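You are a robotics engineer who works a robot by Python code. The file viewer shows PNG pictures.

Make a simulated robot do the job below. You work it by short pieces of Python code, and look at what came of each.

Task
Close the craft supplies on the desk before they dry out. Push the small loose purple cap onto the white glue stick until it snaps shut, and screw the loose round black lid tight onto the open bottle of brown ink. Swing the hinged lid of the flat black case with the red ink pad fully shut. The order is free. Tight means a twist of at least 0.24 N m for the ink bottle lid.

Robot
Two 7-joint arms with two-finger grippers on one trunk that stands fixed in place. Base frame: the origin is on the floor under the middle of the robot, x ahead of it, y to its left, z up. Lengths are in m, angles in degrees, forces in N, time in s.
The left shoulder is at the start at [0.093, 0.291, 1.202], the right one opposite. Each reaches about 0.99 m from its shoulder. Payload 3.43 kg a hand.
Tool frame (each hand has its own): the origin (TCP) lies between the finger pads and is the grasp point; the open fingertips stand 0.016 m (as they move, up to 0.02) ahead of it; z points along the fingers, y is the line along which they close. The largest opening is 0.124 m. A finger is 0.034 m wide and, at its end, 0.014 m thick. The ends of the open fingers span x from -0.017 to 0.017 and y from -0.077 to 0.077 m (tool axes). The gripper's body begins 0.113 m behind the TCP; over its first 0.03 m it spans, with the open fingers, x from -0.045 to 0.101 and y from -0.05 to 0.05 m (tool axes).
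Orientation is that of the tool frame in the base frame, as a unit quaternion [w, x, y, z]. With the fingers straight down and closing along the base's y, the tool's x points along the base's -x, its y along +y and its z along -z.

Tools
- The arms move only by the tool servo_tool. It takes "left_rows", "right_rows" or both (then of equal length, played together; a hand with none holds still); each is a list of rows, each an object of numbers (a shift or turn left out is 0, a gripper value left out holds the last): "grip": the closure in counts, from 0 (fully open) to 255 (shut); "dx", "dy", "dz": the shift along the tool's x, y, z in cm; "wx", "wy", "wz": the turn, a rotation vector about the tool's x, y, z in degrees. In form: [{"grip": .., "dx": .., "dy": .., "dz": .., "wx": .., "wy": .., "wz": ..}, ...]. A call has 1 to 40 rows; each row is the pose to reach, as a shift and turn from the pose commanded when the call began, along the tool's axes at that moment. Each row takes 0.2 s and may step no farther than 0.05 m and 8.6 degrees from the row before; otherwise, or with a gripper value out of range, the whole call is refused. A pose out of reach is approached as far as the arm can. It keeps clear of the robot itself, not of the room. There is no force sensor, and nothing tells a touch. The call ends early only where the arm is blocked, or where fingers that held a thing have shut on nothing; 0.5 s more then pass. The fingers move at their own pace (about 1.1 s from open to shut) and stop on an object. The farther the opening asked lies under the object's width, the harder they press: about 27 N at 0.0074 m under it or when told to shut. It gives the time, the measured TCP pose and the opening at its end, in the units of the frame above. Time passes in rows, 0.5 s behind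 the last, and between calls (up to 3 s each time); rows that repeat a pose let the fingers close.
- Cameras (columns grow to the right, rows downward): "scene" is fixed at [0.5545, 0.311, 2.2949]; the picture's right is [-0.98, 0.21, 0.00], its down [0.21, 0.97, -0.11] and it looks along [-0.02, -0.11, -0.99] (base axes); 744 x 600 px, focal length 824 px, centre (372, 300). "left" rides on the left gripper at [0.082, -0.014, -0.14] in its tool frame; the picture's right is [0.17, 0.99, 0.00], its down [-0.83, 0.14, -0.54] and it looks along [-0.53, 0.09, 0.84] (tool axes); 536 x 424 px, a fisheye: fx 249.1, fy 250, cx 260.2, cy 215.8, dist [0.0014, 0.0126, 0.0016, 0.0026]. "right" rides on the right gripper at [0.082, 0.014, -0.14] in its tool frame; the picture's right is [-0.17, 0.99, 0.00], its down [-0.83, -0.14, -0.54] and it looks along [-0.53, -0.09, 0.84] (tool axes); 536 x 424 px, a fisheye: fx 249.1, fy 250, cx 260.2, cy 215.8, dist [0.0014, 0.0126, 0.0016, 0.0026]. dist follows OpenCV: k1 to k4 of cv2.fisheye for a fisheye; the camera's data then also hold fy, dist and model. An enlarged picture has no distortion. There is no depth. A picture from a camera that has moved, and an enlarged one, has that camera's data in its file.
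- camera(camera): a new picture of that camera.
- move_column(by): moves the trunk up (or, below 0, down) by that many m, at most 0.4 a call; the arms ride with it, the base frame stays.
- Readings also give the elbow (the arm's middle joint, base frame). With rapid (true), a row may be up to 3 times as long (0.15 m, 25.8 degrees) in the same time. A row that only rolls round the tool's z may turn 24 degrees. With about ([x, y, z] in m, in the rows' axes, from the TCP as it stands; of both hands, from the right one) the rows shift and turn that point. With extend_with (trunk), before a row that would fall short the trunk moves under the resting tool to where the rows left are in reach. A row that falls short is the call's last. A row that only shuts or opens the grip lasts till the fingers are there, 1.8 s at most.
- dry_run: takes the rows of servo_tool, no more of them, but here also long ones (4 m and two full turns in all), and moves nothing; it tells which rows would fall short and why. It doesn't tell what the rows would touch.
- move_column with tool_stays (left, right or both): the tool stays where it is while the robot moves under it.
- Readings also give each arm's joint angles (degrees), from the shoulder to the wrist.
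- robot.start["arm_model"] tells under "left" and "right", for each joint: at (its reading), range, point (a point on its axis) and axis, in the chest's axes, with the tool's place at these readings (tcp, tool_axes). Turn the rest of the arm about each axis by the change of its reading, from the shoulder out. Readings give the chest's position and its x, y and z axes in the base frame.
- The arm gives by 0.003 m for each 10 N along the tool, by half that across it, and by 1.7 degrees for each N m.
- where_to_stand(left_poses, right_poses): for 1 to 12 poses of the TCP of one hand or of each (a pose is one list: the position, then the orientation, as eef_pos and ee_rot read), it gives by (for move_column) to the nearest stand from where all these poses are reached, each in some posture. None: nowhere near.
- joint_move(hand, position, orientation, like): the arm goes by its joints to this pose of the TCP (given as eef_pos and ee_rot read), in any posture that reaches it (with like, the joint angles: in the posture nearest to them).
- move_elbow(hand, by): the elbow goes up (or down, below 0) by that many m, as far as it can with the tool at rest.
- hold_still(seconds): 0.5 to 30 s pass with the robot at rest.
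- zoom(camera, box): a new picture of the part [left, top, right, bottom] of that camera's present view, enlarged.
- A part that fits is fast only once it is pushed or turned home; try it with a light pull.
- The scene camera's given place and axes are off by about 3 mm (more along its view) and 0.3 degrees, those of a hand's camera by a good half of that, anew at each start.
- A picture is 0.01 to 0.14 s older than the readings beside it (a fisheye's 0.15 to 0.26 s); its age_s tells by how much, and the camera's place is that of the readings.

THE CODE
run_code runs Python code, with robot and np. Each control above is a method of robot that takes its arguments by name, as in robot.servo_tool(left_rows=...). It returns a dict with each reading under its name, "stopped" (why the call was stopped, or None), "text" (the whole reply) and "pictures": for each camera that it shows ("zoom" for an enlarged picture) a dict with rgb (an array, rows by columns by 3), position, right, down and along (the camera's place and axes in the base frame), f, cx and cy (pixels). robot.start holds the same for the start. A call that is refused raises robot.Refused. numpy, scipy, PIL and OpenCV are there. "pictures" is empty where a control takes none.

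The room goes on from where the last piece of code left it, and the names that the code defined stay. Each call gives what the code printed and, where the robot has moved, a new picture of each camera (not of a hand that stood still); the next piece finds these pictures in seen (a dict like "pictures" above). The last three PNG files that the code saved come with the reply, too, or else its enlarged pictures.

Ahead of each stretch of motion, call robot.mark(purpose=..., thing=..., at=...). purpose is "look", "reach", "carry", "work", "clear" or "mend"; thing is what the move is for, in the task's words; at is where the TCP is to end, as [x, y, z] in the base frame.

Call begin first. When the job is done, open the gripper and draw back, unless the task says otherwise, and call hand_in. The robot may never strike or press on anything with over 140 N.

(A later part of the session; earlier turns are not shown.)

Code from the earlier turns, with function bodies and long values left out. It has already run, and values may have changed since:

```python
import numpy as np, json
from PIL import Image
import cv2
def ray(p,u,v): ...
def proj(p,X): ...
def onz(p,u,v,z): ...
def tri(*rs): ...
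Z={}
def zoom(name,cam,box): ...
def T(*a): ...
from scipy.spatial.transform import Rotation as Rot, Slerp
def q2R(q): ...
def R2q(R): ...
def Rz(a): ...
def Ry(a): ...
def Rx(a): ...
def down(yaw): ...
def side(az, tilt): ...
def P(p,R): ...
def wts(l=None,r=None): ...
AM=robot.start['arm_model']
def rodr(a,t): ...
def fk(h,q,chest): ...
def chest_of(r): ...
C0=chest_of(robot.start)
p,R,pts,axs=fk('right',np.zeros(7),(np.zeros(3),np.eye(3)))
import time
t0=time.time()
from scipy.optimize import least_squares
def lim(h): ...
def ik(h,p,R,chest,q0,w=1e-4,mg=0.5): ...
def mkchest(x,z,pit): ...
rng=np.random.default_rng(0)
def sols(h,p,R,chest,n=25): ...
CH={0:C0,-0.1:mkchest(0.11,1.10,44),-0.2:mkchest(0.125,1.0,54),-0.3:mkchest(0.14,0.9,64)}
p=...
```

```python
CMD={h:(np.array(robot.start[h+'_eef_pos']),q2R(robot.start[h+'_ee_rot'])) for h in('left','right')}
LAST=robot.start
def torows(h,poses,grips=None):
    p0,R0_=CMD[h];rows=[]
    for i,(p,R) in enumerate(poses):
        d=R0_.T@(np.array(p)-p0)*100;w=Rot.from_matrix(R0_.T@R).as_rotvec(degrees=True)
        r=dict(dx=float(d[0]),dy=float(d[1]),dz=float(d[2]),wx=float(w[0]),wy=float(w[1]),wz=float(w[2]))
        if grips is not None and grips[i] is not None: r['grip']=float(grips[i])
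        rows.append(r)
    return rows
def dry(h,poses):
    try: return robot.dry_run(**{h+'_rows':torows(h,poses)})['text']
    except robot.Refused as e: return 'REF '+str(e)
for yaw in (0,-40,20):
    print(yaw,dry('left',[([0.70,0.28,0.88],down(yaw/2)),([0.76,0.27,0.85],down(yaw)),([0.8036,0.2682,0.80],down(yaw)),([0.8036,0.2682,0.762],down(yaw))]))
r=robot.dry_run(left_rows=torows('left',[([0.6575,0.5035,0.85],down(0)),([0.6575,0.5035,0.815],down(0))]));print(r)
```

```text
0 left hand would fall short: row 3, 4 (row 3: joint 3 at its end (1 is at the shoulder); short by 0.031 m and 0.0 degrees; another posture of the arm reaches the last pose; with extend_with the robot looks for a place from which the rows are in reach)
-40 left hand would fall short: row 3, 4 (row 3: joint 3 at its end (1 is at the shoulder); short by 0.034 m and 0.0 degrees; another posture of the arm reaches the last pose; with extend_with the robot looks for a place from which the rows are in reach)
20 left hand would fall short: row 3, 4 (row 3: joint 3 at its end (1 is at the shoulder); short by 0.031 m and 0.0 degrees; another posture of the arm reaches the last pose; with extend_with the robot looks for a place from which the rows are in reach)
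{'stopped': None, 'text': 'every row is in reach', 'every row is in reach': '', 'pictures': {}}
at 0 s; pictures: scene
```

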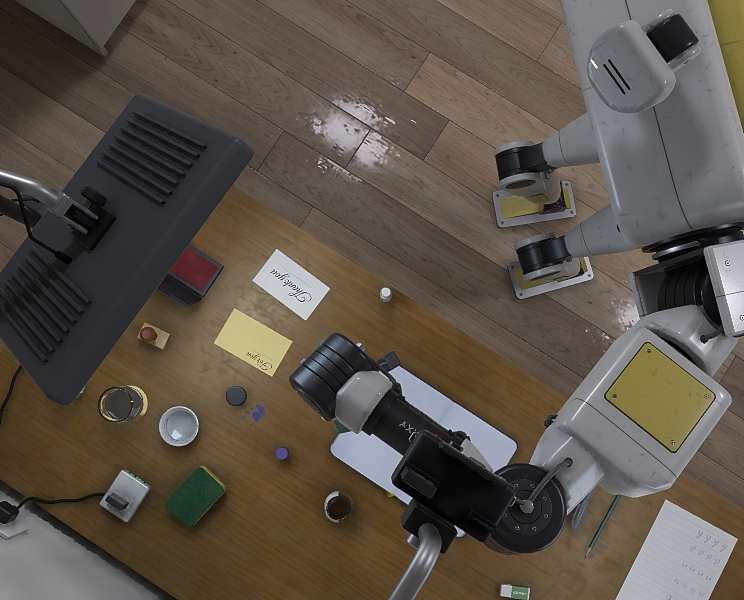

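```python
def dirpose(h,el,r,c):  # stretched arm in the sagittal plane
    d=np.array([np.cos(np.radians(el)),0,np.sin(np.radians(el))])
    return P(np.array([c[0],0.291 if h=='left' else -0.291,c[1]])+r*d,side(0,-el))
def bis(fn,lo,hi,n=8):
    for i in range(n):
        m=(lo+hi)/2
        if 'None' in fn(m): hi=m
        else: lo=m
    return round(lo,4),fn(lo)
for b in (0,-0.1,-0.2,-0.3):
    c=(0.093-0.15*b,1.2014+b)
    force=[dirpose('right',-60,0.94,c)]
    print(b,wts(r=force))
    for el in (50,35,25,15,5):
        print('  el',el,bis(lambda r:wts(l=[dirpose('left',el,r,c)],r=force),0.85,1.1))
```

```text
0 by: -0.2
  el 50 (0.9506, 'by: 0.0')
  el 35 (0.9496, 'by: 0.0')
  el 25 (0.9496, 'by: 0.0')
  el 15 (0.9496, 'by: 0.0')
  el 5 (0.9535, 'by: -0.1')
-0.1 by: -0.2
  el 50 (0.9555, 'by: -0.1')
  el 35 (0.9555, 'by: -0.1')
  el 25 (0.9555, 'by: -0.1')
  el 15 (0.9545, 'by: -0.1')
  el 5 (0.9662, 'by: -0.2')
-0.2 by: -0.3
  el 50 (0.9584, 'by: -0.2')
  el 35 (0.9623, 'by: -0.2')
  el 25 (0.9643, 'by: -0.2')
  el 15 (0.9662, 'by: -0.2')
  el 5 (0.9799, 'by: -0.3')
-0.3 by: -0.3
  el 50 (0.9633, 'by: -0.3')
  el 35 (0.9711, 'by: -0.3')
  el 25 (0.976, 'by: -0.3')
  el 15 (0.9799, 'by: -0.3')
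  el 5 (0.9828, 'by: -0.3')
at 0 s; pictures: scene
```

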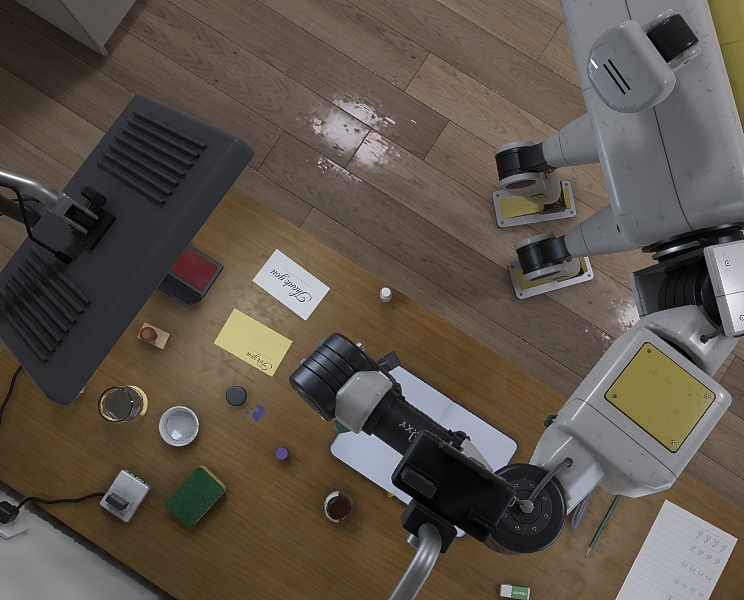

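```python
SH={0:(0.093,1.2014),-0.1:(0.112,1.105),-0.2:(0.141,0.998),-0.3:(0.172,0.89)}
for b,c in SH.items():
    force=[dirpose('right',-60,0.93,c)]
    print(b,[(el,wts(l=[dirpose('left',el,0.944,c)],r=force)[4:]) for el in range(40,100,5)])
```

```text
0 [(40, '0.0'), (45, '0.0'), (50, '0.0'), (55, '0.0'), (60, '0.0'), (65, '0.0'), (70, '0.0'), (75, 'None'), (80, 'None'), (85, 'None'), (90, 'None'), (95, 'None')]
-0.1 [(40, '-0.1'), (45, '-0.1'), (50, '-0.1'), (55, '-0.1'), (60, '-0.1'), (65, '-0.1'), (70, 'None'), (75, 'None'), (80, 'None'), (85, 'None'), (90, 'None'), (95, 'None')]
-0.2 [(40, '-0.2'), (45, '-0.2'), (50, '-0.2'), (55, '-0.2'), (60, '-0.2'), (65, 'None'), (70, 'None'), (75, 'None'), (80, 'None'), (85, 'None'), (90, 'None'), (95, 'None')]
-0.3 [(40, '-0.3'), (45, '-0.3'), (50, '-0.3'), (55, '-0.3'), (60, 'None'), (65, 'None'), (70, 'None'), (75, 'None'), (80, 'None'), (85, 'None'), (90, 'None'), (95, 'None')]
at 0 s; pictures: scene
```

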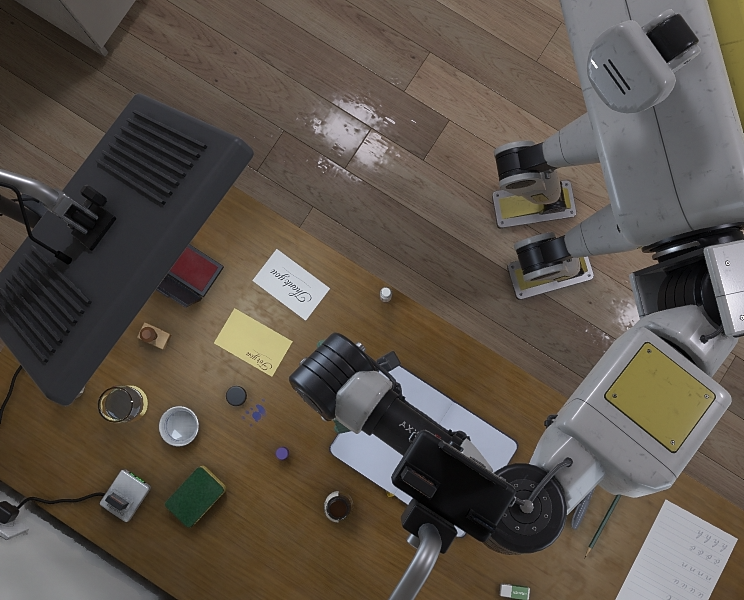

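```python
def chest_by(b):
    bs=[0,.1,.2,.3];return mkchest(np.interp(-b,bs,[0.093,0.113,0.141,0.172]),1.2014+b,33.1-50*b)
qL=np.array(robot.start['left_joint angles']);qR=np.array(robot.start['right_joint angles'])
for b in (-0.05,-0.1,-0.13,-0.16,-0.2,-0.25):
    print('by',b)
    for n,p in dict(lid=[0.8036,0.2682,0.762],lidup=[0.79,0.27,0.83],ink=[0.6575,0.5035,0.815],inkup=[0.6575,0.5035,0.85],mid=[0.66,0.27,0.85],mid2=[0.63,0.2,0.815],cap=[0.7389,0.3881,0.77]).items():
        q,e=ik('left',np.array(p),down(0),chest_by(b),qL,mg=1.5);print('  ',n,np.round(q),round(e,4))
zoom('l_f1','left',[90,150,220,280]);zoom('r_f1','right',[110,170,240,300]);zoom('r_f2','right',[300,150,430,280])
```

```text
by -0.05
   lid [ 125.   -1. -145.   22.  -59.   49.  128.] 0.0094
   lidup [ 134.    1. -145.   31.  -63.   50.  128.] 0.0
   ink [ 137.   46. -115.   70.  -77.   13.  113.] 0.0
   inkup [ 140.   47. -114.   70.  -80.   14.  112.] 0.0
   mid [ 137.   29. -106.   82.  -81.   11.  142.] 0.0
   mid2 [ 132.   24. -104.   87.  -79.    7.  153.] 0.0
   cap [ 127.   25. -110.   45.  -77.   15.  112.] 0.0
by -0.1
   lid [ 133.   -1. -145.   25.  -64.   51.  125.] 0.0009
   lidup [ 141.    3. -138.   35.  -72.   46.  123.] 0.0
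   ink [ 144.   48. -113.   73.  -82.   13.  113.] 0.0
   inkup [ 151.   47. -119.   73.  -82.   18.  114.] 0.0
   mid [ 146.   30. -108.   85.  -82.   16.  144.] 0.0
   mid2 [ 140.   25. -102.   91.  -82.   11.  155.] 0.0
   cap [ 137.   27. -116.   54.  -76.   19.  117.] 0.0
by -0.13
   lid [ 139.    3. -141.   33.  -67.   47.  126.] 0.0
   lidup [ 146.    5. -135.   38.  -75.   44.  122.] 0.0
   ink [ 152.   48. -118.   76.  -82.   17.  115.] 0.0
   inkup [ 158.   47. -124.   76.  -82.   22.  115.] 0.0
   mid [ 152.   30. -111.   87.  -82.   20.  146.] 0.0
   mid2 [ 147.   25. -106.   94.  -81.   15.  158.] 0.0
   cap [ 139.   30. -110.   57.  -82.   15.  117.] 0.0
by -0.16
   lid [ 143.    4. -133.   33.  -75.   41.  120.] 0.0
   lidup [ 151.    6. -133.   41.  -78.   44.  122.] 0.0
   ink [ 160.   48. -124.   78.  -82.   20.  116.] 0.0
   inkup [ 165.   46. -129.   78.  -82.   25.  115.] 0.0
   mid [ 158.   30. -112.   89.  -82.   23.  146.] 0.0
   mid2 [ 152.   26. -105.   96.  -82.   18.  159.] 0.0
   cap [ 146.   31. -114.   61.  -82.   19.  120.] 0.0
by -0.2
   lid [ 150.    7. -130.   40.  -78.   40.  122.] 0.0
   lidup [ 157.    7. -132.   43.  -82.   44.  120.] 0.0
   ink [ 168.   47. -129.   80.  -82.   25.  117.] 0.0051
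   inkup [ 168.   44. -130.   75.  -82.   28.  114.] 0.0327
   mid [ 166.   29. -115.   91.  -82.   29.  147.] 0.0
   mid2 [ 160.   26. -106.   98.  -82.   23.  160.] 0.0
   cap [ 154.   31. -118.   66.  -82.   23.  121.] 0.0
by -0.25
   lid [ 158.    9. -128.   45.  -82.   39.  121.] 0.0
   lidup [ 166.    7. -136.   47.  -82.   50.  121.] 0.0
   ink [ 168.   49. -123.   79.  -82.   23.  116.] 0.0653
   inkup [ 168.   50. -121.   78.  -82.   23.  116.] 0.093
   mid [ 168.   33. -109.   95.  -82.   27.  149.] 0.044
   mid2 [ 168.   26. -107.  100.  -82.   28.  161.] 0.0066
   cap [ 164.   31. -123.   70.  -82.   29.  123.] 0.0
at 0 s; pictures: 346_zoom.png, 347_zoom.png, 348_zoom.png
```

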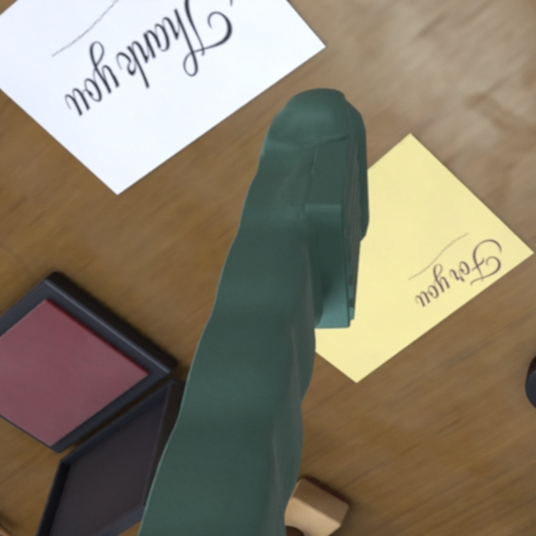

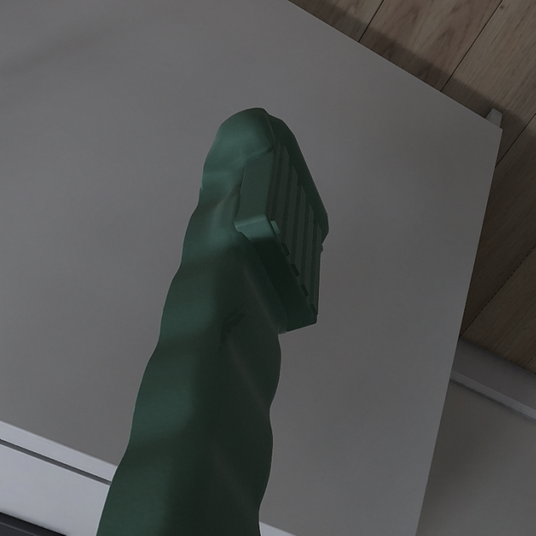

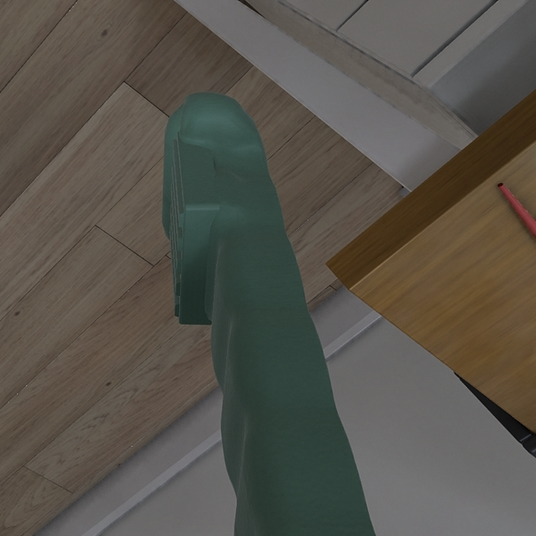

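```python
def toolpt(p,h,u,v,yv,pose=None):
    o,d=ray(p,u,v);tp,tR=pose or CMD[h];o=tR.T@(o-tp);d=tR.T@d
    return o+d*(yv-o[1])/d[1]
for uv in [(278,146),(270,220),(318,322),(322,250),(263,109),(328,215),(326,240),(285,122)]:
    print(uv,toolpt(Z['r_f1'],'right',*uv,-0.062))
from PIL import ImageDraw
def circ(c,r,n=48,R=None):
    t=np.linspace(0,2*np.pi,n);v=np.stack([r*np.cos(t),r*np.sin(t),0*t],1)
    return np.array(c)+(v if R is None else v@R.T)
def overlay(p,curves,fn,sc=2,gain=1.0):
    im=Image.fromarray(np.clip(255*(p['rgb']/255.)**(1/gain),0,255).astype(np.uint8));im=im.resize((im.width*sc,im.height*sc),Image.BICUBIC);d=ImageDraw.Draw(im)
    for i,c in enumerate(curves):
        for u,v in proj(p,c)*sc: d.ellipse([u-1,v-1,u+1,v+1],fill=['lime','red','cyan','yellow','magenta'][i%5])
    im.save(fn)
overlay(Z['l_ink'],[circ([0.6575,0.5045,0.7944],0.0188),circ([0.6575,0.5045,0.807],0.0175),circ([0.6575,0.5045,0.743],0.026)],'a.png',gain=1.6)
overlay(Z['l_cap'],[circ([0.8036,0.2694,0.7542],0.0188),circ([0.8036,0.2694,0.743],0.0188),circ([0.7385,0.389,0.7712],0.0113),circ([0.7385,0.389,0.743],0.0113)],'b.png',gain=1.6)
overlay(Z['l_glue'],[circ([0.4912,0.1438,0.8149],0.008),circ([0.4912,0.1438,0.743],0.011),circ([0.4912,0.1438,0.80],0.011)],'c.png')
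```

```text
(278, 146) [ 0.0136 -0.062   0.0004]
(270, 220) [ 0.0056 -0.062  -0.0132]
(318, 322) [-0.0198 -0.062  -0.013 ]
(322, 250) [-0.0114 -0.062  -0.    ]
(263, 109) [ 0.0215 -0.062   0.0008]
(328, 215) [-0.0083 -0.062   0.0084]
(326, 240) [-0.0112 -0.062   0.0032]
(285, 122) [ 0.0155 -0.062   0.0068]
at 0 s; pictures: a.png, b.png, c.png
```

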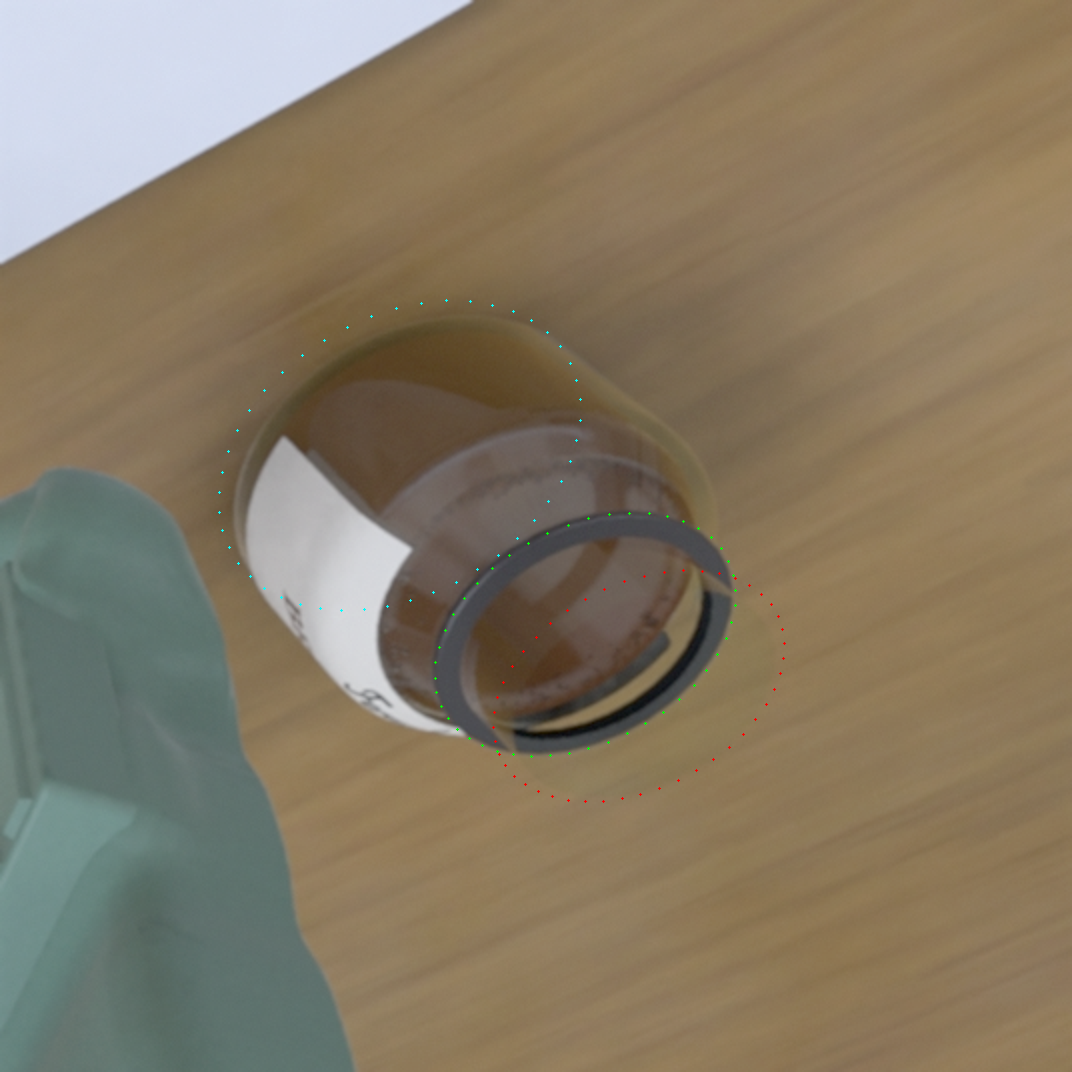

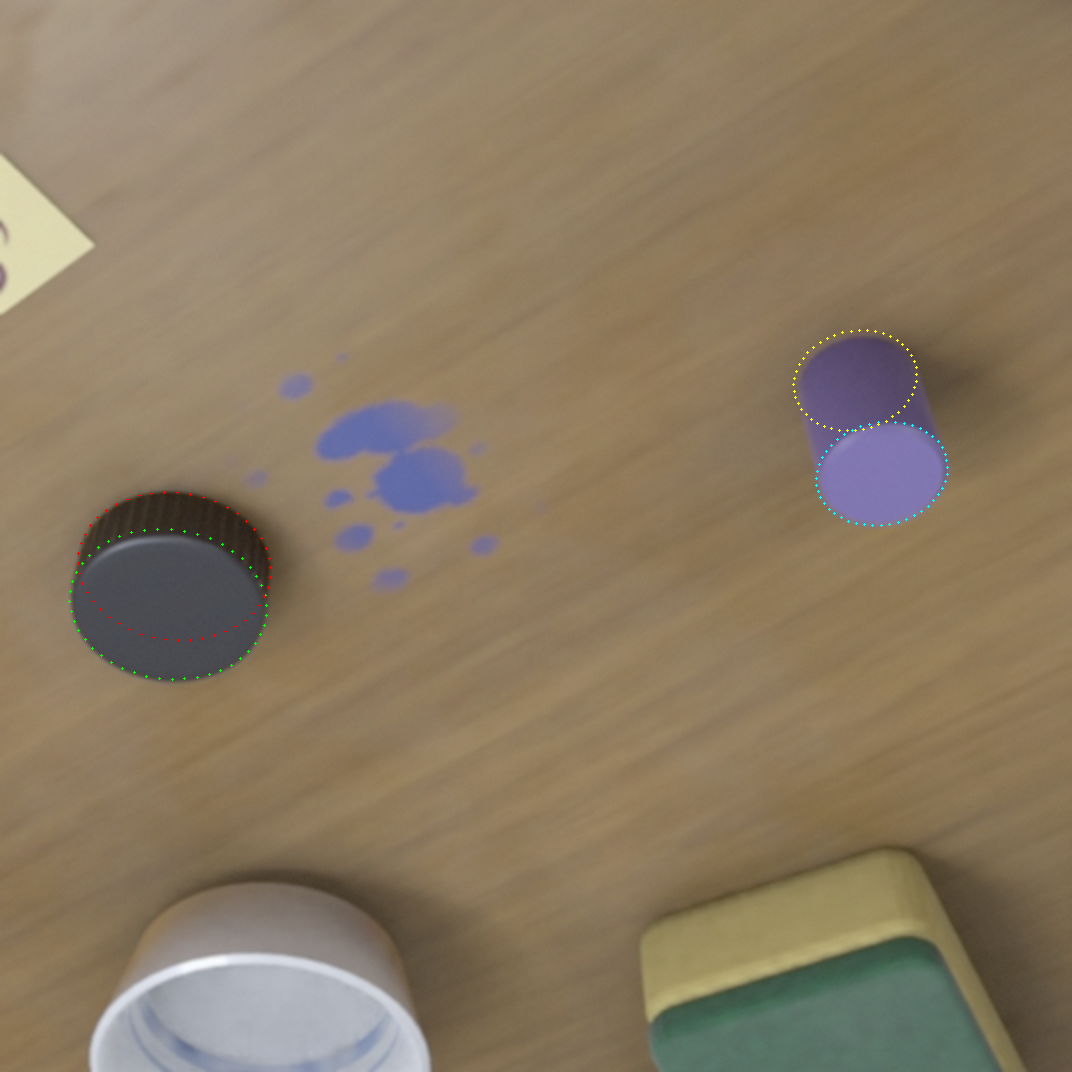

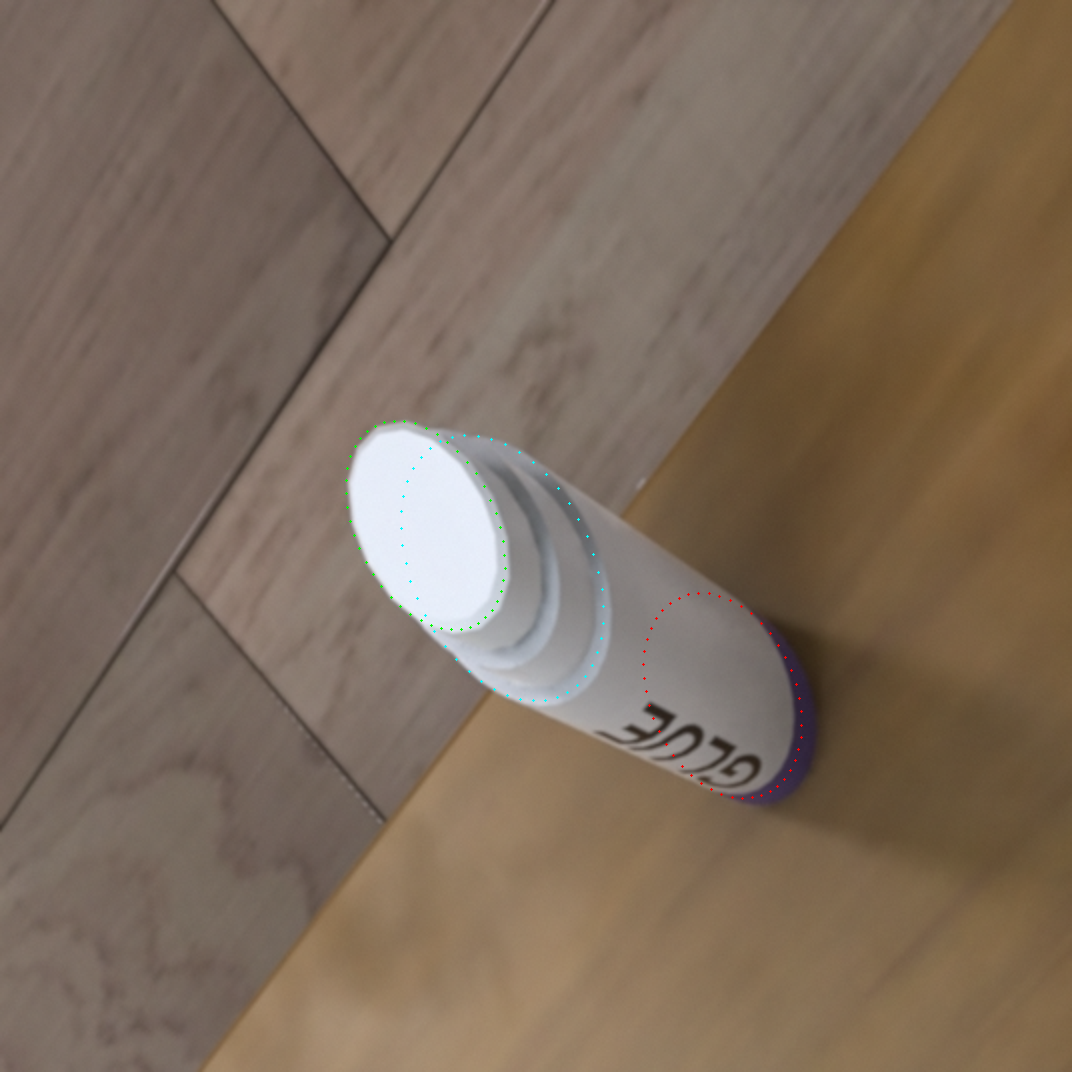

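```python
VIEWS=[]
def pose_of(r,h): return np.array(r[h+'_eef_pos']),q2R(r[h+'_ee_rot'])
def keep(name,cam,box):
    p=zoom(name,cam,box);p['cam']=cam
    if cam!='scene': p['pose']=pose_of(LAST,cam)
    VIEWS.append(name);return p
for n in ('l_cap','l_ink','l_glue','l_pad','l_f1'): Z[n]['cam']='left';Z[n]['pose']=pose_of(LAST,'left')
keep('l0_a','left',[150,150,340,340]);keep('l0_b','left',[70,90,230,250]);keep('l0_c','left',[280,120,440,280])
keep('s_a','scene',[200,240,386,390]);keep('s_b','scene',[190,350,376,500])
def show(r,hs=('left','right')):
    print('t',r.get('clock'),'stopped',r['stopped'])
    for h in hs:
        if h+'_eef_pos' not in r: continue
        p,R=pose_of(r,h);e=Rot.from_matrix(CMD[h][1].T@R).as_rotvec(degrees=True)
        print(h,p,'err mm',np.round((p-CMD[h][0])*1000,1),'deg(tool)',np.round(e,2),'w',r[h+'_width'],r[h+'_joint angles'],'elb',r[h+'_elbow'])
    if 'chest position' in r: print('chest',r['chest position'],round(np.degrees(np.arcsin(-r['chest axes'][0][2])),1))
robot.mark(purpose='reach',thing='round black lid',at=[0.8036,0.269,0.764])
r=robot.move_column(by=-0.14,tool_stays='left');LAST=r;print(r['text']);show(r)
```

```text
clock: 2.6
left_eef_pos: [0.6136, 0.291, 0.924]
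left_ee_rot: [0.0, 0.0, 1.0, 0.0]
left_width: 0.1238
left_joint angles: [165.7, 34.0, -114.3, 97.2, -83.8, 28.6, 148.4]
left_elbow: [0.4033, 0.4816, 1.2458]
right_eef_pos: [0.6086, -0.5366, 0.8978]
right_ee_rot: [0.0, -0.001, 1.0, 0.0]
right_width: 0.1239
right_joint angles: [1.8, 136.3, 24.6, 87.3, -67.9, 35.8, 119.7]
right_elbow: [0.319, -0.5467, 1.2721]
trunk travel left (down, up): [-0.215, 0.376]
chest position: [0.1068, -0.0005, 1.0771]
chest axes: [[0.7692, 0.0, -0.639], [0.0, 1.0, 0.0], [0.639, 0.0, 0.7692]]
t 2.6 stopped None
left [0.6136 0.291  0.924 ] err mm [ 0.9 -0.2  0.8] deg(tool) [0. 0. 0.] w 0.1238 [165.7, 34.0, -114.3, 97.2, -83.8, 28.6, 148.4] elb [0.4033, 0.4816, 1.2458]
right [ 0.6086 -0.5366  0.8978] err mm [   0.1    1.3 -139.5] deg(tool) [0. 0. 0.] w 0.1239 [1.8, 136.3, 24.6, 87.3, -67.9, 35.8, 119.7] elb [0.319, -0.5467, 1.2721]
chest [0.1068, -0.0005, 1.0771] 39.7
at 3 s; pictures: scene, right, 351_zoom.png, 352_zoom.png, 353_zoom.png
```

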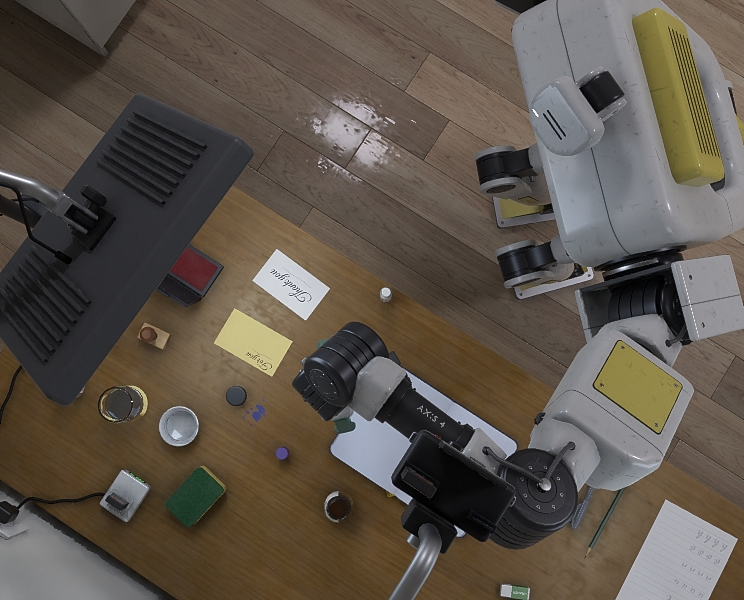

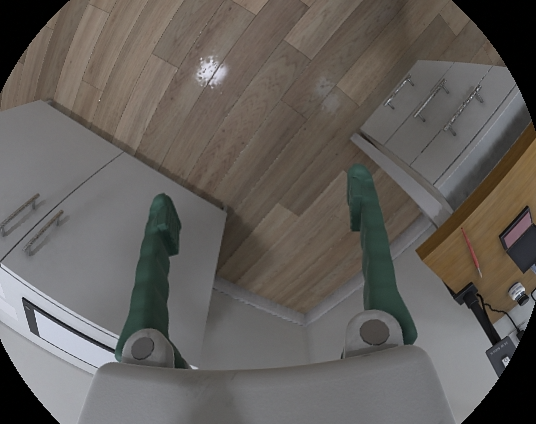

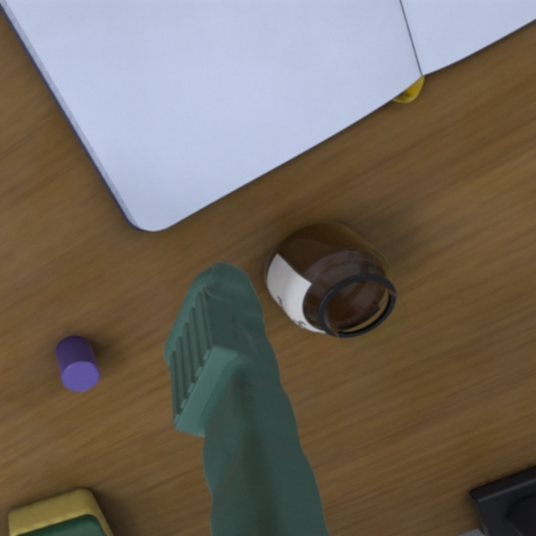

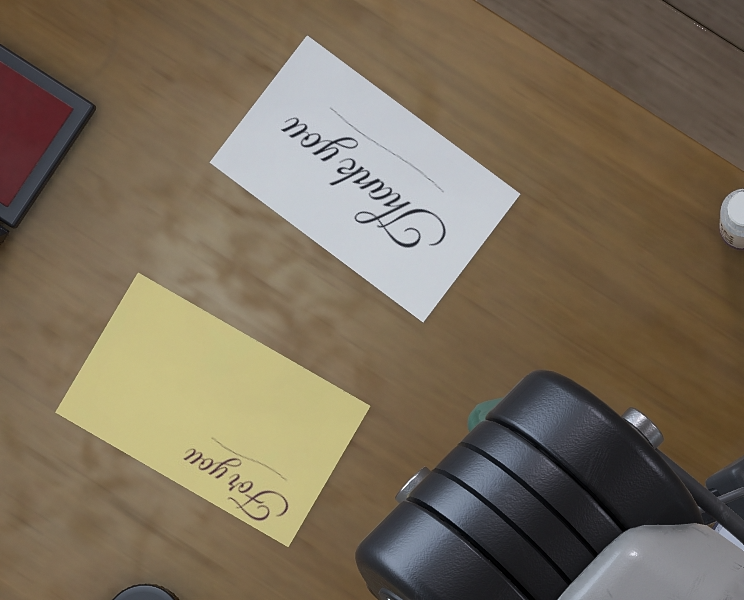

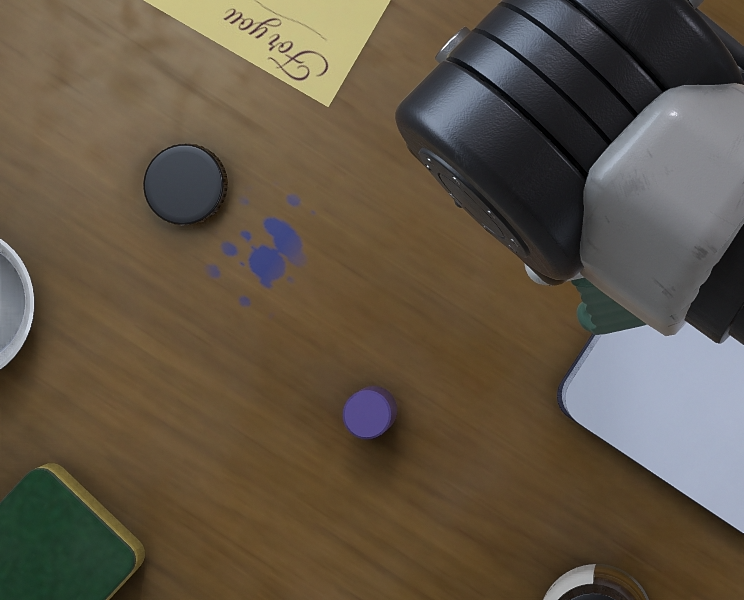

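```python
from scipy.interpolate import PchipInterpolator, CubicSpline
from scipy.spatial.transform import RotationSpline
CMD['left']=(np.array([0.6131,0.2912,0.9235]),down(0));CMD['right']=(np.array([0.6086,-0.5372,0.8976]),q2R([0,-0.0005,1,0]))
def ease(n):
    t=np.arange(1,n+1)/n;a=min(0.5,3.0/n)
    s=np.where(t<a,t*t/(2*a),np.where(t>1-a,1-a-(1-t)**2/(2*a),t-a/2));return s/(1-a)
def path(h,wps,v=0.04,w=7.5,n=None,start=None):
    st=start or CMD[h];ps=np.array([st[0]]+[np.array(p,float) for p,R in wps]);Rs=Rot.from_matrix([st[1]]+[R for p,R in wps])
    seg=[max(np.linalg.norm(ps[i+1]-ps[i])/v,np.degrees((Rs[i].inv()*Rs[i+1]).magnitude())/w,1e-3) for i in range(len(wps))]
    u=np.r_[0,np.cumsum(seg)];fp=PchipInterpolator(u,ps);fr=Slerp(u,Rs)
    m=n or max(2,int(np.ceil(u[-1]))+2)
    while True:
        s=np.clip(ease(m)*u[-1],0,u[-1]);pp=fp(np.r_[0,s]);rr=fr(np.r_[0,s])
        if n or (np.linalg.norm(np.diff(pp,axis=0),axis=1).max()<min(0.0495,v*1.2) and np.degrees((rr[:-1].inv()*rr[1:]).magnitude()).max()<min(8.5,w*1.15)): break
        m+=1
    return list(zip(pp[1:],rr[1:].as_matrix()))
LOG=[];GR={'left':0,'right':0}
def go(left=None,right=None,gl=None,gr=None,check=True,**kw):
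    global LAST
    k={}
    for h,ps,g in(('left',left,gl),('right',right,gr)):
        if ps is None: continue
        if g is not None and np.isscalar(g): g=[g]*len(ps)
        k[h+'_rows']=torows(h,ps,g)
    if check:
        t=robot.dry_run(**k)['text']
        if 'every row is in reach' not in t or 'short' in t: print('NOT RUN:',t);return None
    r=robot.servo_tool(**k,**kw);LAST=r
    for h,ps in(('left',left),('right',right)):
        if ps is not None:
            CMD[h]=(np.array(ps[-1][0]),np.array(ps[-1][1]));LOG.append((h,CMD[h],pose_of(r,h),r[h+'_joint angles'],chest_of(r)))
    if r['stopped'] or 'short' in r['text']: print(r['text'])
    show(r,[h for h,ps in(('left',left),('right',right)) if ps is not None]);return r
def ramp(a,b,n,i0=0,i1=None):
    i1=n if i1 is None else i1
    return [float(np.interp(i+1,[i0,i1],[a,b])) for i in range(n)]
pl=path('left',[([0.76,0.274,0.86],down(28)),([0.8036,0.269,0.805],down(35))])
print(len(pl),dry('left',pl+[([0.8036,0.269,0.762],down(35)),([0.78,0.30,0.83],down(35)),([0.6575,0.5045,0.85],down(45)),([0.6575,0.5045,0.815],down(45))]))
r=go(left=pl,gl=ramp(0,115,len(pl),0,6))
keep('l1_a','left',[170,110,370,310]);keep('l1_b','left',[40,0,400,300])
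print(Z['l1_a']['position'],CMD['left'][1].T@(Z['l1_a']['position']-CMD['left'][0]))
```

```text
8 every row is in reach
t 4.7 stopped None
left [0.806  0.2673 0.8041] err mm [ 2.4 -1.7 -0.9] deg(tool) [ 0.03 -0.11  0.2 ] w 0.0682 [143.3, 0.4, -145.3, 30.5, -69.9, 53.8, 158.0] elb [0.5018, 0.2771, 1.1272]
chest [0.1071, -0.0001, 1.0763] 39.8
[0.7457 0.2104 0.9435] [ 0.081  -0.0148 -0.1385]
at 5 s; pictures: scene, left, 359_zoom.png, 360_zoom.png
```

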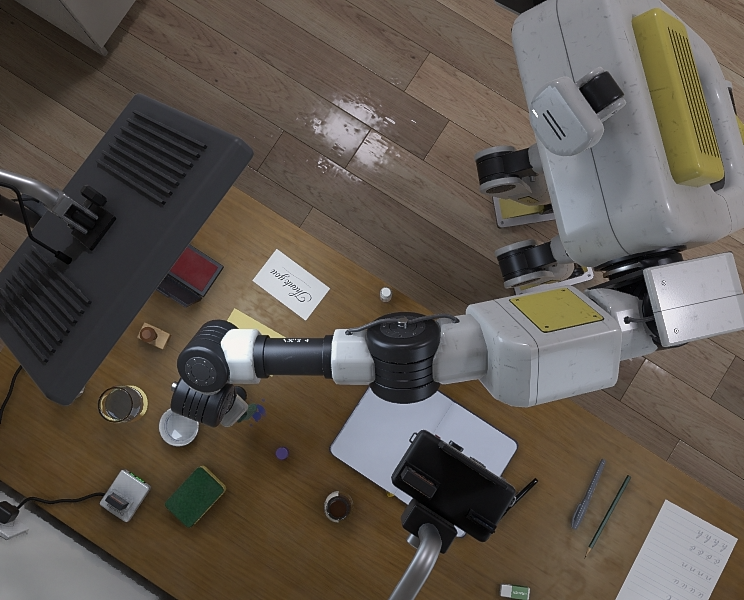

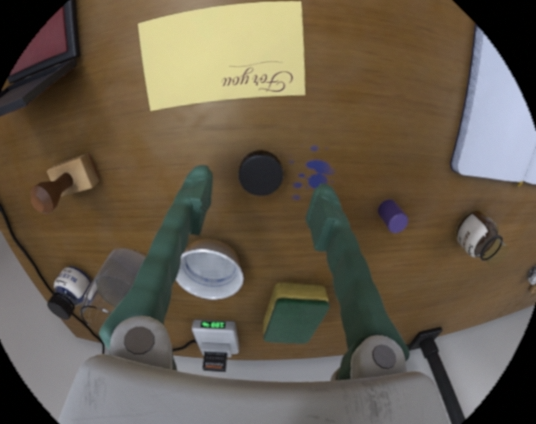

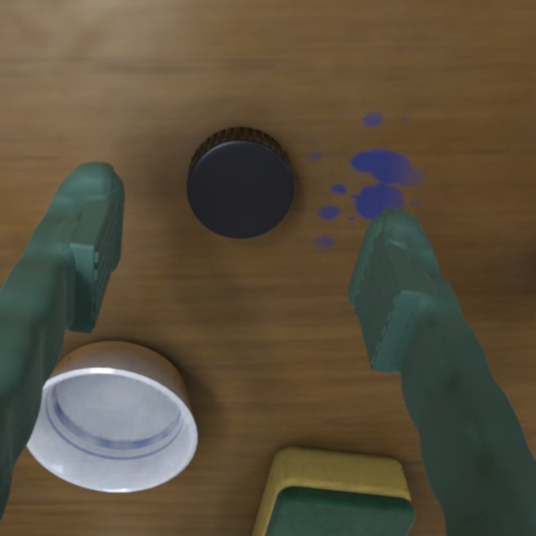

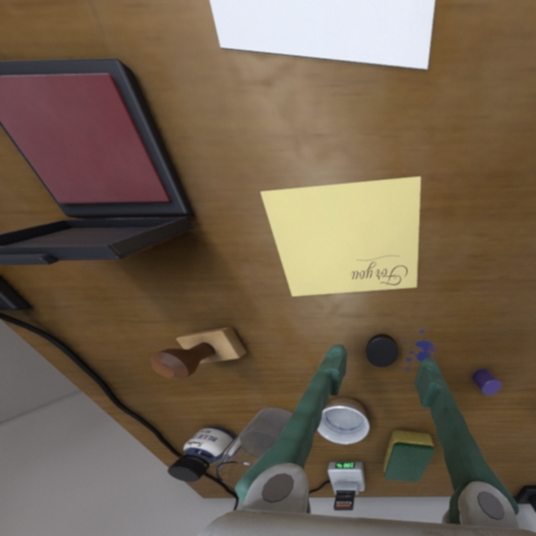

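```python
keep('l1_c','left',[125,0,325,130]);keep('l1_d','left',[230,130,350,220]);keep('l1_e','left',[360,170,520,280]);keep('l1_f','left',[0,0,120,130])
keep('s_c','scene',[190,235,376,385]);keep('s_d','scene',[190,350,376,500]);keep('s_e','scene',[290,410,476,560]);keep('s_f','scene',[290,260,476,410])
for n in ('l1_a','l1_b','l1_c','l1_d'): print(Z[n]['position'],Z[n]['along'])
def rect(p,c,half=0.012,res=0.0003):
    g=np.arange(-half,half+1e-9,res);X,Y=np.meshgrid(g,g)
    uv=proj(p,np.stack([X.ravel()+c[0],Y.ravel()+c[1],0*X.ravel()+c[2]],1)).reshape(len(g),len(g),2)-0.5
    H,W=p['rgb'].shape[:2]
    if uv.min()<0 or uv[...,0].max()>W-1 or uv[...,1].max()>H-1: return None
    return cv2.remap(p['rgb'].astype(np.float32),uv[...,0].astype(np.float32),uv[...,1].astype(np.float32),cv2.INTER_CUBIC)
FE={}
for i,uv in enumerate([(307,36),(520,194),(424,322),(210,162),(138,273),(370,406),(289,547),(56,411),(320,160),(405,232),(215,470),(268,505)]): FE['c%d'%i]=('s_c',onz(Z['s_a'],*uv,0.743))
for i,uv in enumerate([(293,201),(245,301),(229,249),(272,250)]): FE['s%d'%i]=('s_d',onz(Z['s_b'],*uv,0.743))
def match(ref,p,X,half=0.008,srch=0.007,res=0.0003):
    a=rect(Z[ref],X,half,res);b=rect(p,X,half+round(srch/res)*res,res)
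    if a is None or b is None: return None
    a=cv2.GaussianBlur(a,(0,0),1.0);b=cv2.GaussianBlur(b,(0,0),0.7)
    m=cv2.matchTemplate(b,a,cv2.TM_CCOEFF_NORMED);j,i=np.unravel_index(m.argmax(),m.shape)
    if not(0<i<m.shape[1]-1 and 0<j<m.shape[0]-1) or m.max()<0.85: return None
    di=0.5*(m[j,i-1]-m[j,i+1])/(m[j,i-1]-2*m[j,i]+m[j,i+1]);dj=0.5*(m[j-1,i]-m[j+1,i])/(m[j-1,i]-2*m[j,i]+m[j+1,i])
    c=(m.shape[0]-1)/2;d=np.array([(i+di-c)*res,(j+dj-c)*res,0]);return d,m.max()
OBS=[] # (station, view, feature, u, v)
for f,(ref,X) in FE.items(): OBS.append(('S',ref,f,*proj(Z[ref],X)[0]))
def addst(st,views):
    for f,(ref,X) in FE.items():
        for n in views:
            m=match(ref,Z[n],X)
            if m is not None:
                print(st,n,f,np.round(m[0][:2]*1000,1),round(float(m[1]),2));OBS.append((st,n,f,*proj(Z[n],X+m[0])[0]));break
addst('L0',['l_cap','l_f1','l0_b','l0_a']);addst('L1',['l1_d','l1_a','l1_c','l1_b'])
Image.fromarray(Z['l1_d']['rgb']).save('a.png');Image.fromarray(Z['l1_e']['rgb']).save('b.png');Image.fromarray(Z['l1_f']['rgb']).save('c.png')
```

```text
[0.7457 0.2104 0.9435] [ 0.3848  0.3779 -0.8421]
[0.7457 0.2104 0.9435] [ 0.3848  0.3779 -0.8421]
[0.7457 0.2104 0.9435] [ 0.3848  0.3779 -0.8421]
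[0.7457 0.2104 0.9435] [ 0.3848  0.3779 -0.8421]
L0 l0_b c0 [0.6 2.4] 0.99
L0 l0_b c1 [0.4 2.2] 0.99
L0 l0_b c2 [0.4 2.3] 0.99
L0 l_f1 c3 [0.5 2.5] 0.99
L0 l_f1 c8 [0.4 2.4] 0.99
L0 l0_b c9 [0.4 2.3] 0.97
L0 l_cap s0 [-0.1  2.4] 0.98
L0 l_cap s1 [-0.1  2.5] 0.87
L0 l_cap s3 [0.3 2. ] 0.86
L1 l1_b c4 [1.2 2.3] 0.97
L1 l1_d s0 [0.6 1.3] 0.99
L1 l1_d s3 [0.7 0.9] 0.85
at 5 s; pictures: a.png, b.png, c.png
```

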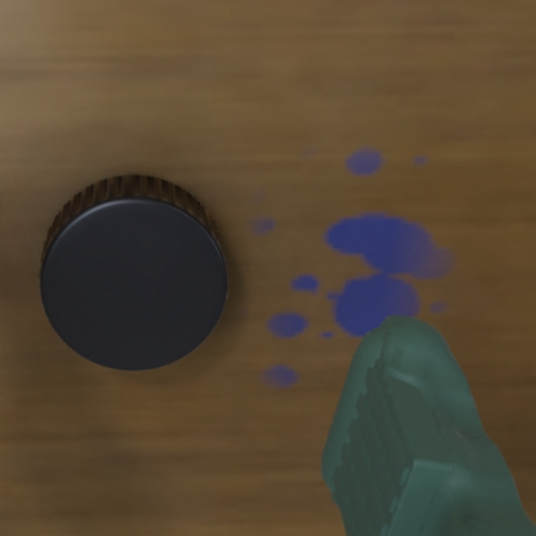

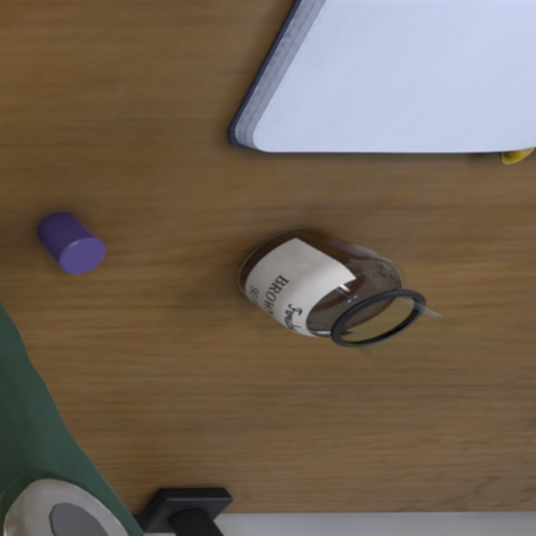

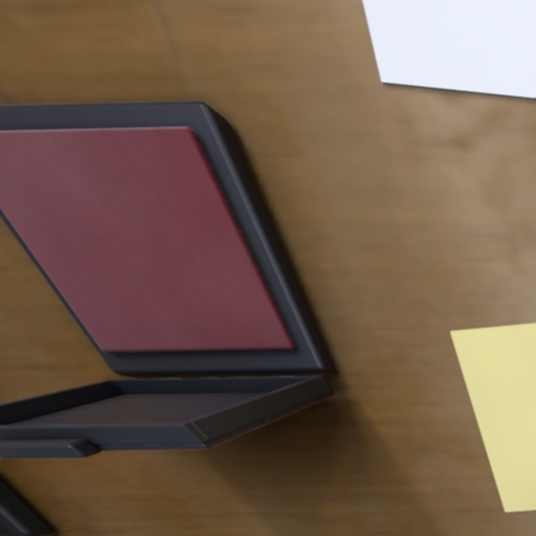

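```python
FE={f:({'s_c':'s_a','s_d':'s_b'}.get(ref,ref),X) for f,(ref,X) in FE.items()}
OBS=[]
for f,(ref,X) in FE.items(): OBS.append(('S',ref,f,*proj(Z[ref],X)[0]))
addst('L0',['l_cap','l_f1','l0_b','l0_a']);addst('L1',['l1_d','l1_a','l1_c','l1_f','l1_b'])
def camR(p):
    U,_,Vt=np.linalg.svd(np.stack([p['right'],p['down'],p['along']],1));return U@Vt
def corr(p,mount,st=np.zeros(6)):
    R=camR(p);q=dict(p);q['position']=np.array(p['position'])+R@mount[:3]+st[:3]
    R2=Rot.from_rotvec(st[3:]).as_matrix()@R@Rot.from_rotvec(mount[3:]).as_matrix()
    q['right'],q['down'],q['along']=R2.T;return q
BA={};EXTRA={}  # EXTRA: station -> better estimate of the camera shift from the other readings
def stprior(st,view,cmd):
    p=Z[view];tp,tR=p['pose'];off=np.array([0.082,-0.014 if p['cam']=='left' else 0.014,-0.14])
    c=np.array([p['position'],tp+tR@off,cmd[0]+cmd[1]@off]);print(st,np.round((c-c[0])*1000,1).tolist());EXTRA[st]=np.average(c,0,[1,1,0.5])-c[0]
stprior('L0','l_cap',(np.array([0.6131,0.2912,0.9235]),down(0)));stprior('L1','l1_a',CMD['left'])
FREE={}
def runBA():
    sts=sorted({o[0] for o in OBS if o[0]!='S'});fs=sorted({o[2] for o in OBS})
    X0=np.array([FE[f][1] if f in FE else FREE[f] for f in fs])
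    def un(x):
        m={'S':x[0:6],'L':x[6:12],'R':x[12:18]};s={k:x[19+6*i:25+6*i] for i,k in enumerate(sts)};s['S']=np.zeros(6)
        return m,x[18]+0.743,s,X0+x[19+6*len(sts):].reshape(-1,3)
    def f(x):
        m,zd,s,X=un(x);r=[m['S']/[.003,.003,.006,.005,.005,.005],m['L']/[.0017,.0017,.003,.003,.003,.003],m['R']/[.0017,.0017,.003,.003,.003,.003]]
        for k in sts: r.append((s[k]-np.r_[EXTRA.get(k,np.zeros(3)),0,0,0])/[.0005,.0005,.0005,.001,.001,.001])
        r.append([(X[i,2]-zd-(0.0003 if k[0]=='c' else 0))/0.0002 for i,k in enumerate(fs) if k in FE])
        cache={}
        for st,n,k,u,v in OBS:
            if n not in cache: cache[n]=corr(Z[n],m[st[0]],s[st])
            q=cache[n];o,d=ray(q,u,v);e=np.cross(X[fs.index(k)]-o,d);r.append(e/(0.00015 if k in FE else 0.0003))
        return np.concatenate(r)
    sol=least_squares(f,np.zeros(19+6*len(sts)+3*len(fs)),x_scale=0.001,loss='soft_l1',f_scale=1.5,diff_step=None)
    m,zd,s,X=un(sol.x);sd=np.sqrt(np.diag(np.linalg.inv(sol.jac.T@sol.jac)))
    BA.update(m=m,zd=zd,s=s,X=dict(zip(fs,X)))
    print('cost',sol.cost,'n',len(OBS),'zd',round(zd,4),'+-',round(sd[18],4))
    for k in m: print(k,np.round(m[k]*1000,1))
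    print('sdL',np.round(sd[6:12]*1000,1))
    for k in sts: print(k,np.round(s[k]*1000,1))
runBA()
def V(n,st): return corr(Z[n],BA['m'][st[0]],BA['s'].get(st,np.r_[EXTRA.get(st,np.zeros(3)),0,0,0]))
```

```text
L0 l0_b c0 [0.6 2.4] 0.99
L0 l0_b c1 [0.4 2.2] 0.99
L0 l0_b c2 [0.4 2.3] 0.99
L0 l_f1 c3 [0.5 2.5] 0.99
L0 l_f1 c5 [0.3 2.3] 0.99
L0 l0_b c6 [0.3 2.6] 0.99
L0 l_f1 c7 [0.4 2.8] 0.98
L0 l_f1 c8 [0.4 2.4] 0.99
L0 l0_b c9 [0.4 2.3] 0.97
L0 l_f1 c10 [0.4 2.6] 0.96
L0 l_f1 c11 [0.3 2.5] 0.96
L0 l_cap s0 [-0.   2.4] 0.98
L0 l_cap s1 [-0.1  2.5] 0.98
L0 l_cap s2 [-0.   2.5] 0.99
L0 l_cap s3 [-0.   2.5] 1.0
L1 l1_f c4 [1.1 2.3] 0.98
L1 l1_b c5 [1.1 1.8] 0.98
L1 l1_c c6 [0.7 1.6] 0.99
L1 l1_c c7 [0.7 2.2] 0.99
L1 l1_c c10 [0.8 1.8] 0.98
L1 l1_c c11 [0.8 1.6] 0.96
L1 l1_d s0 [0.6 1.2] 0.98
L1 l1_d s2 [0.4 1.3] 0.99
L1 l1_d s3 [0.5 1.2] 0.99
L0 [[0.0, 0.0, 0.0], [0.4, -0.1, 0.1], [0.8, -0.1, 0.4]]
L1 [[0.0, 0.0, 0.0], [0.7, -1.5, 0.5], [-1.2, 0.1, 1.5]]
cost 3.041661862998143 n 40 zd 0.7412 +- 0.0026
S [ 0.1  0.3 -2.2 -0.7 -0.9 -1. ]
L [-0.5  0.2  1.1 -0.1 -1.   0.7]
R [ 0. -0. -0. -0. -0.  0.]
sdL [1.3 1.5 2.3 1.6 1.8 2.3]
L0 [ 0.3 -0.1 -0.1 -0.2  0.   0.2]
L1 [ 0.1 -0.5  0.6  0.2  0.  -0.3]
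at 5 s; pictures: none, as the robot has not moved
```

```python
from scipy.ndimage import map_coordinates, gaussian_filter
def edges(p,c,r,angs,srch=8,R=None,sig=1.0):
    im=gaussian_filter(np.sqrt(p['rgb'].astype(float)),(sig,sig,0));out=[]
    for a in np.radians(angs):
        v=np.array([np.cos(a),np.sin(a),0]);t=np.array([-np.sin(a),np.cos(a),0])
        if R is not None: v=R@v;t=R@t
        u0=proj(p,c+r*v)[0];tt=proj(p,c+r*v+1e-4*t)[0]-u0;n=np.array([tt[1],-tt[0]])/np.linalg.norm(tt)
        s=np.arange(-srch,srch+.01,0.25);pts=u0+s[:,None]*n-0.5
        val=np.stack([map_coordinates(im[...,k],[pts[:,1],pts[:,0]],order=1) for k in range(3)],1)
        g=gaussian_filter(np.linalg.norm(np.gradient(val,axis=0),axis=1),2);out.append(u0+s[g.argmax()]*n)
    return np.array(out)
def fitcirc(obs,c,r,fixz=None,fixr=None):
    def f(x):
        z=x[2] if fixz is None else fixz;rr=x[3] if fixr is None else fixr
        return np.concatenate([[np.linalg.norm(onz(p,u,v,z)[:2]-x[:2])-rr for u,v in pts] for p,pts in obs])*1000
    s=least_squares(f,np.r_[c,r],loss='soft_l1',f_scale=0.1,x_scale=0.001);x=s.x
    if fixz is not None:x[2]=fixz
    if fixr is not None:x[3]=fixr
    return x,round(float(np.median(abs(s.fun))),3)
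def autocirc(vs,c,r,srch=8,**k):
    x=np.r_[c,r]
    for it in range(2):
        x,e=fitcirc([(p,edges(p,x[:3],x[3],a,srch/(1+it))) for p,a in vs],x[:3],x[3],**k)
    return x,e
A=np.arange(0,360,10)
lid=autocirc([(V('l1_d','L1'),np.arange(-30,120,6)),(V('l_cap','L0'),np.arange(-75,75,6)),(V('s_cap','S'),np.arange(-85,65,6))],[0.8037,0.269,0.752],0.0187);print('lid',lid)
lidb=autocirc([(V('l1_d','L1'),np.arange(160,290,6)),(V('l_cap','L0'),np.arange(115,245,6))],[0.8037,0.269,0.7415],0.0187,fixz=BA['zd']);print('lid base',lidb)
ring=autocirc([(V('l1_e','L1'),A),(V('l_ink','L0'),A),(V('s_ink','S'),A)],[0.6575,0.5045,0.793],0.0188,srch=5);print('ring',ring)
cap=autocirc([(V('l1_e','L1'),A),(V('l_cap','L0'),A),(V('s_cap','S'),np.arange(-50,100,6))],[0.7385,0.389,0.77],0.011,srch=5);print('cap',cap)
keep('l1_g','left',[160,150,260,250]);keep('l1_h','left',[280,170,380,270])
overlay(V('l1_d','L1'),[circ(lid[0][:3],lid[0][3]),circ(lidb[0][:3],lidb[0][3])],'a.png',gain=1.6)
overlay(Z['l1_g'],[],'b.png',gain=1.6);overlay(Z['l1_h'],[],'c.png',gain=1.6)
```

```text
lid (array([0.8056, 0.2686, 0.7536, 0.0185]), 0.016)
lid base (array([0.8054, 0.2686, 0.7412, 0.0187]), 0.033)
ring (array([0.6575, 0.5045, 0.7917, 0.0179]), 0.43)
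cap (array([0.7414, 0.3892, 0.7682, 0.0112]), 0.071)
at 5 s; pictures: a.png, b.png, c.png
```

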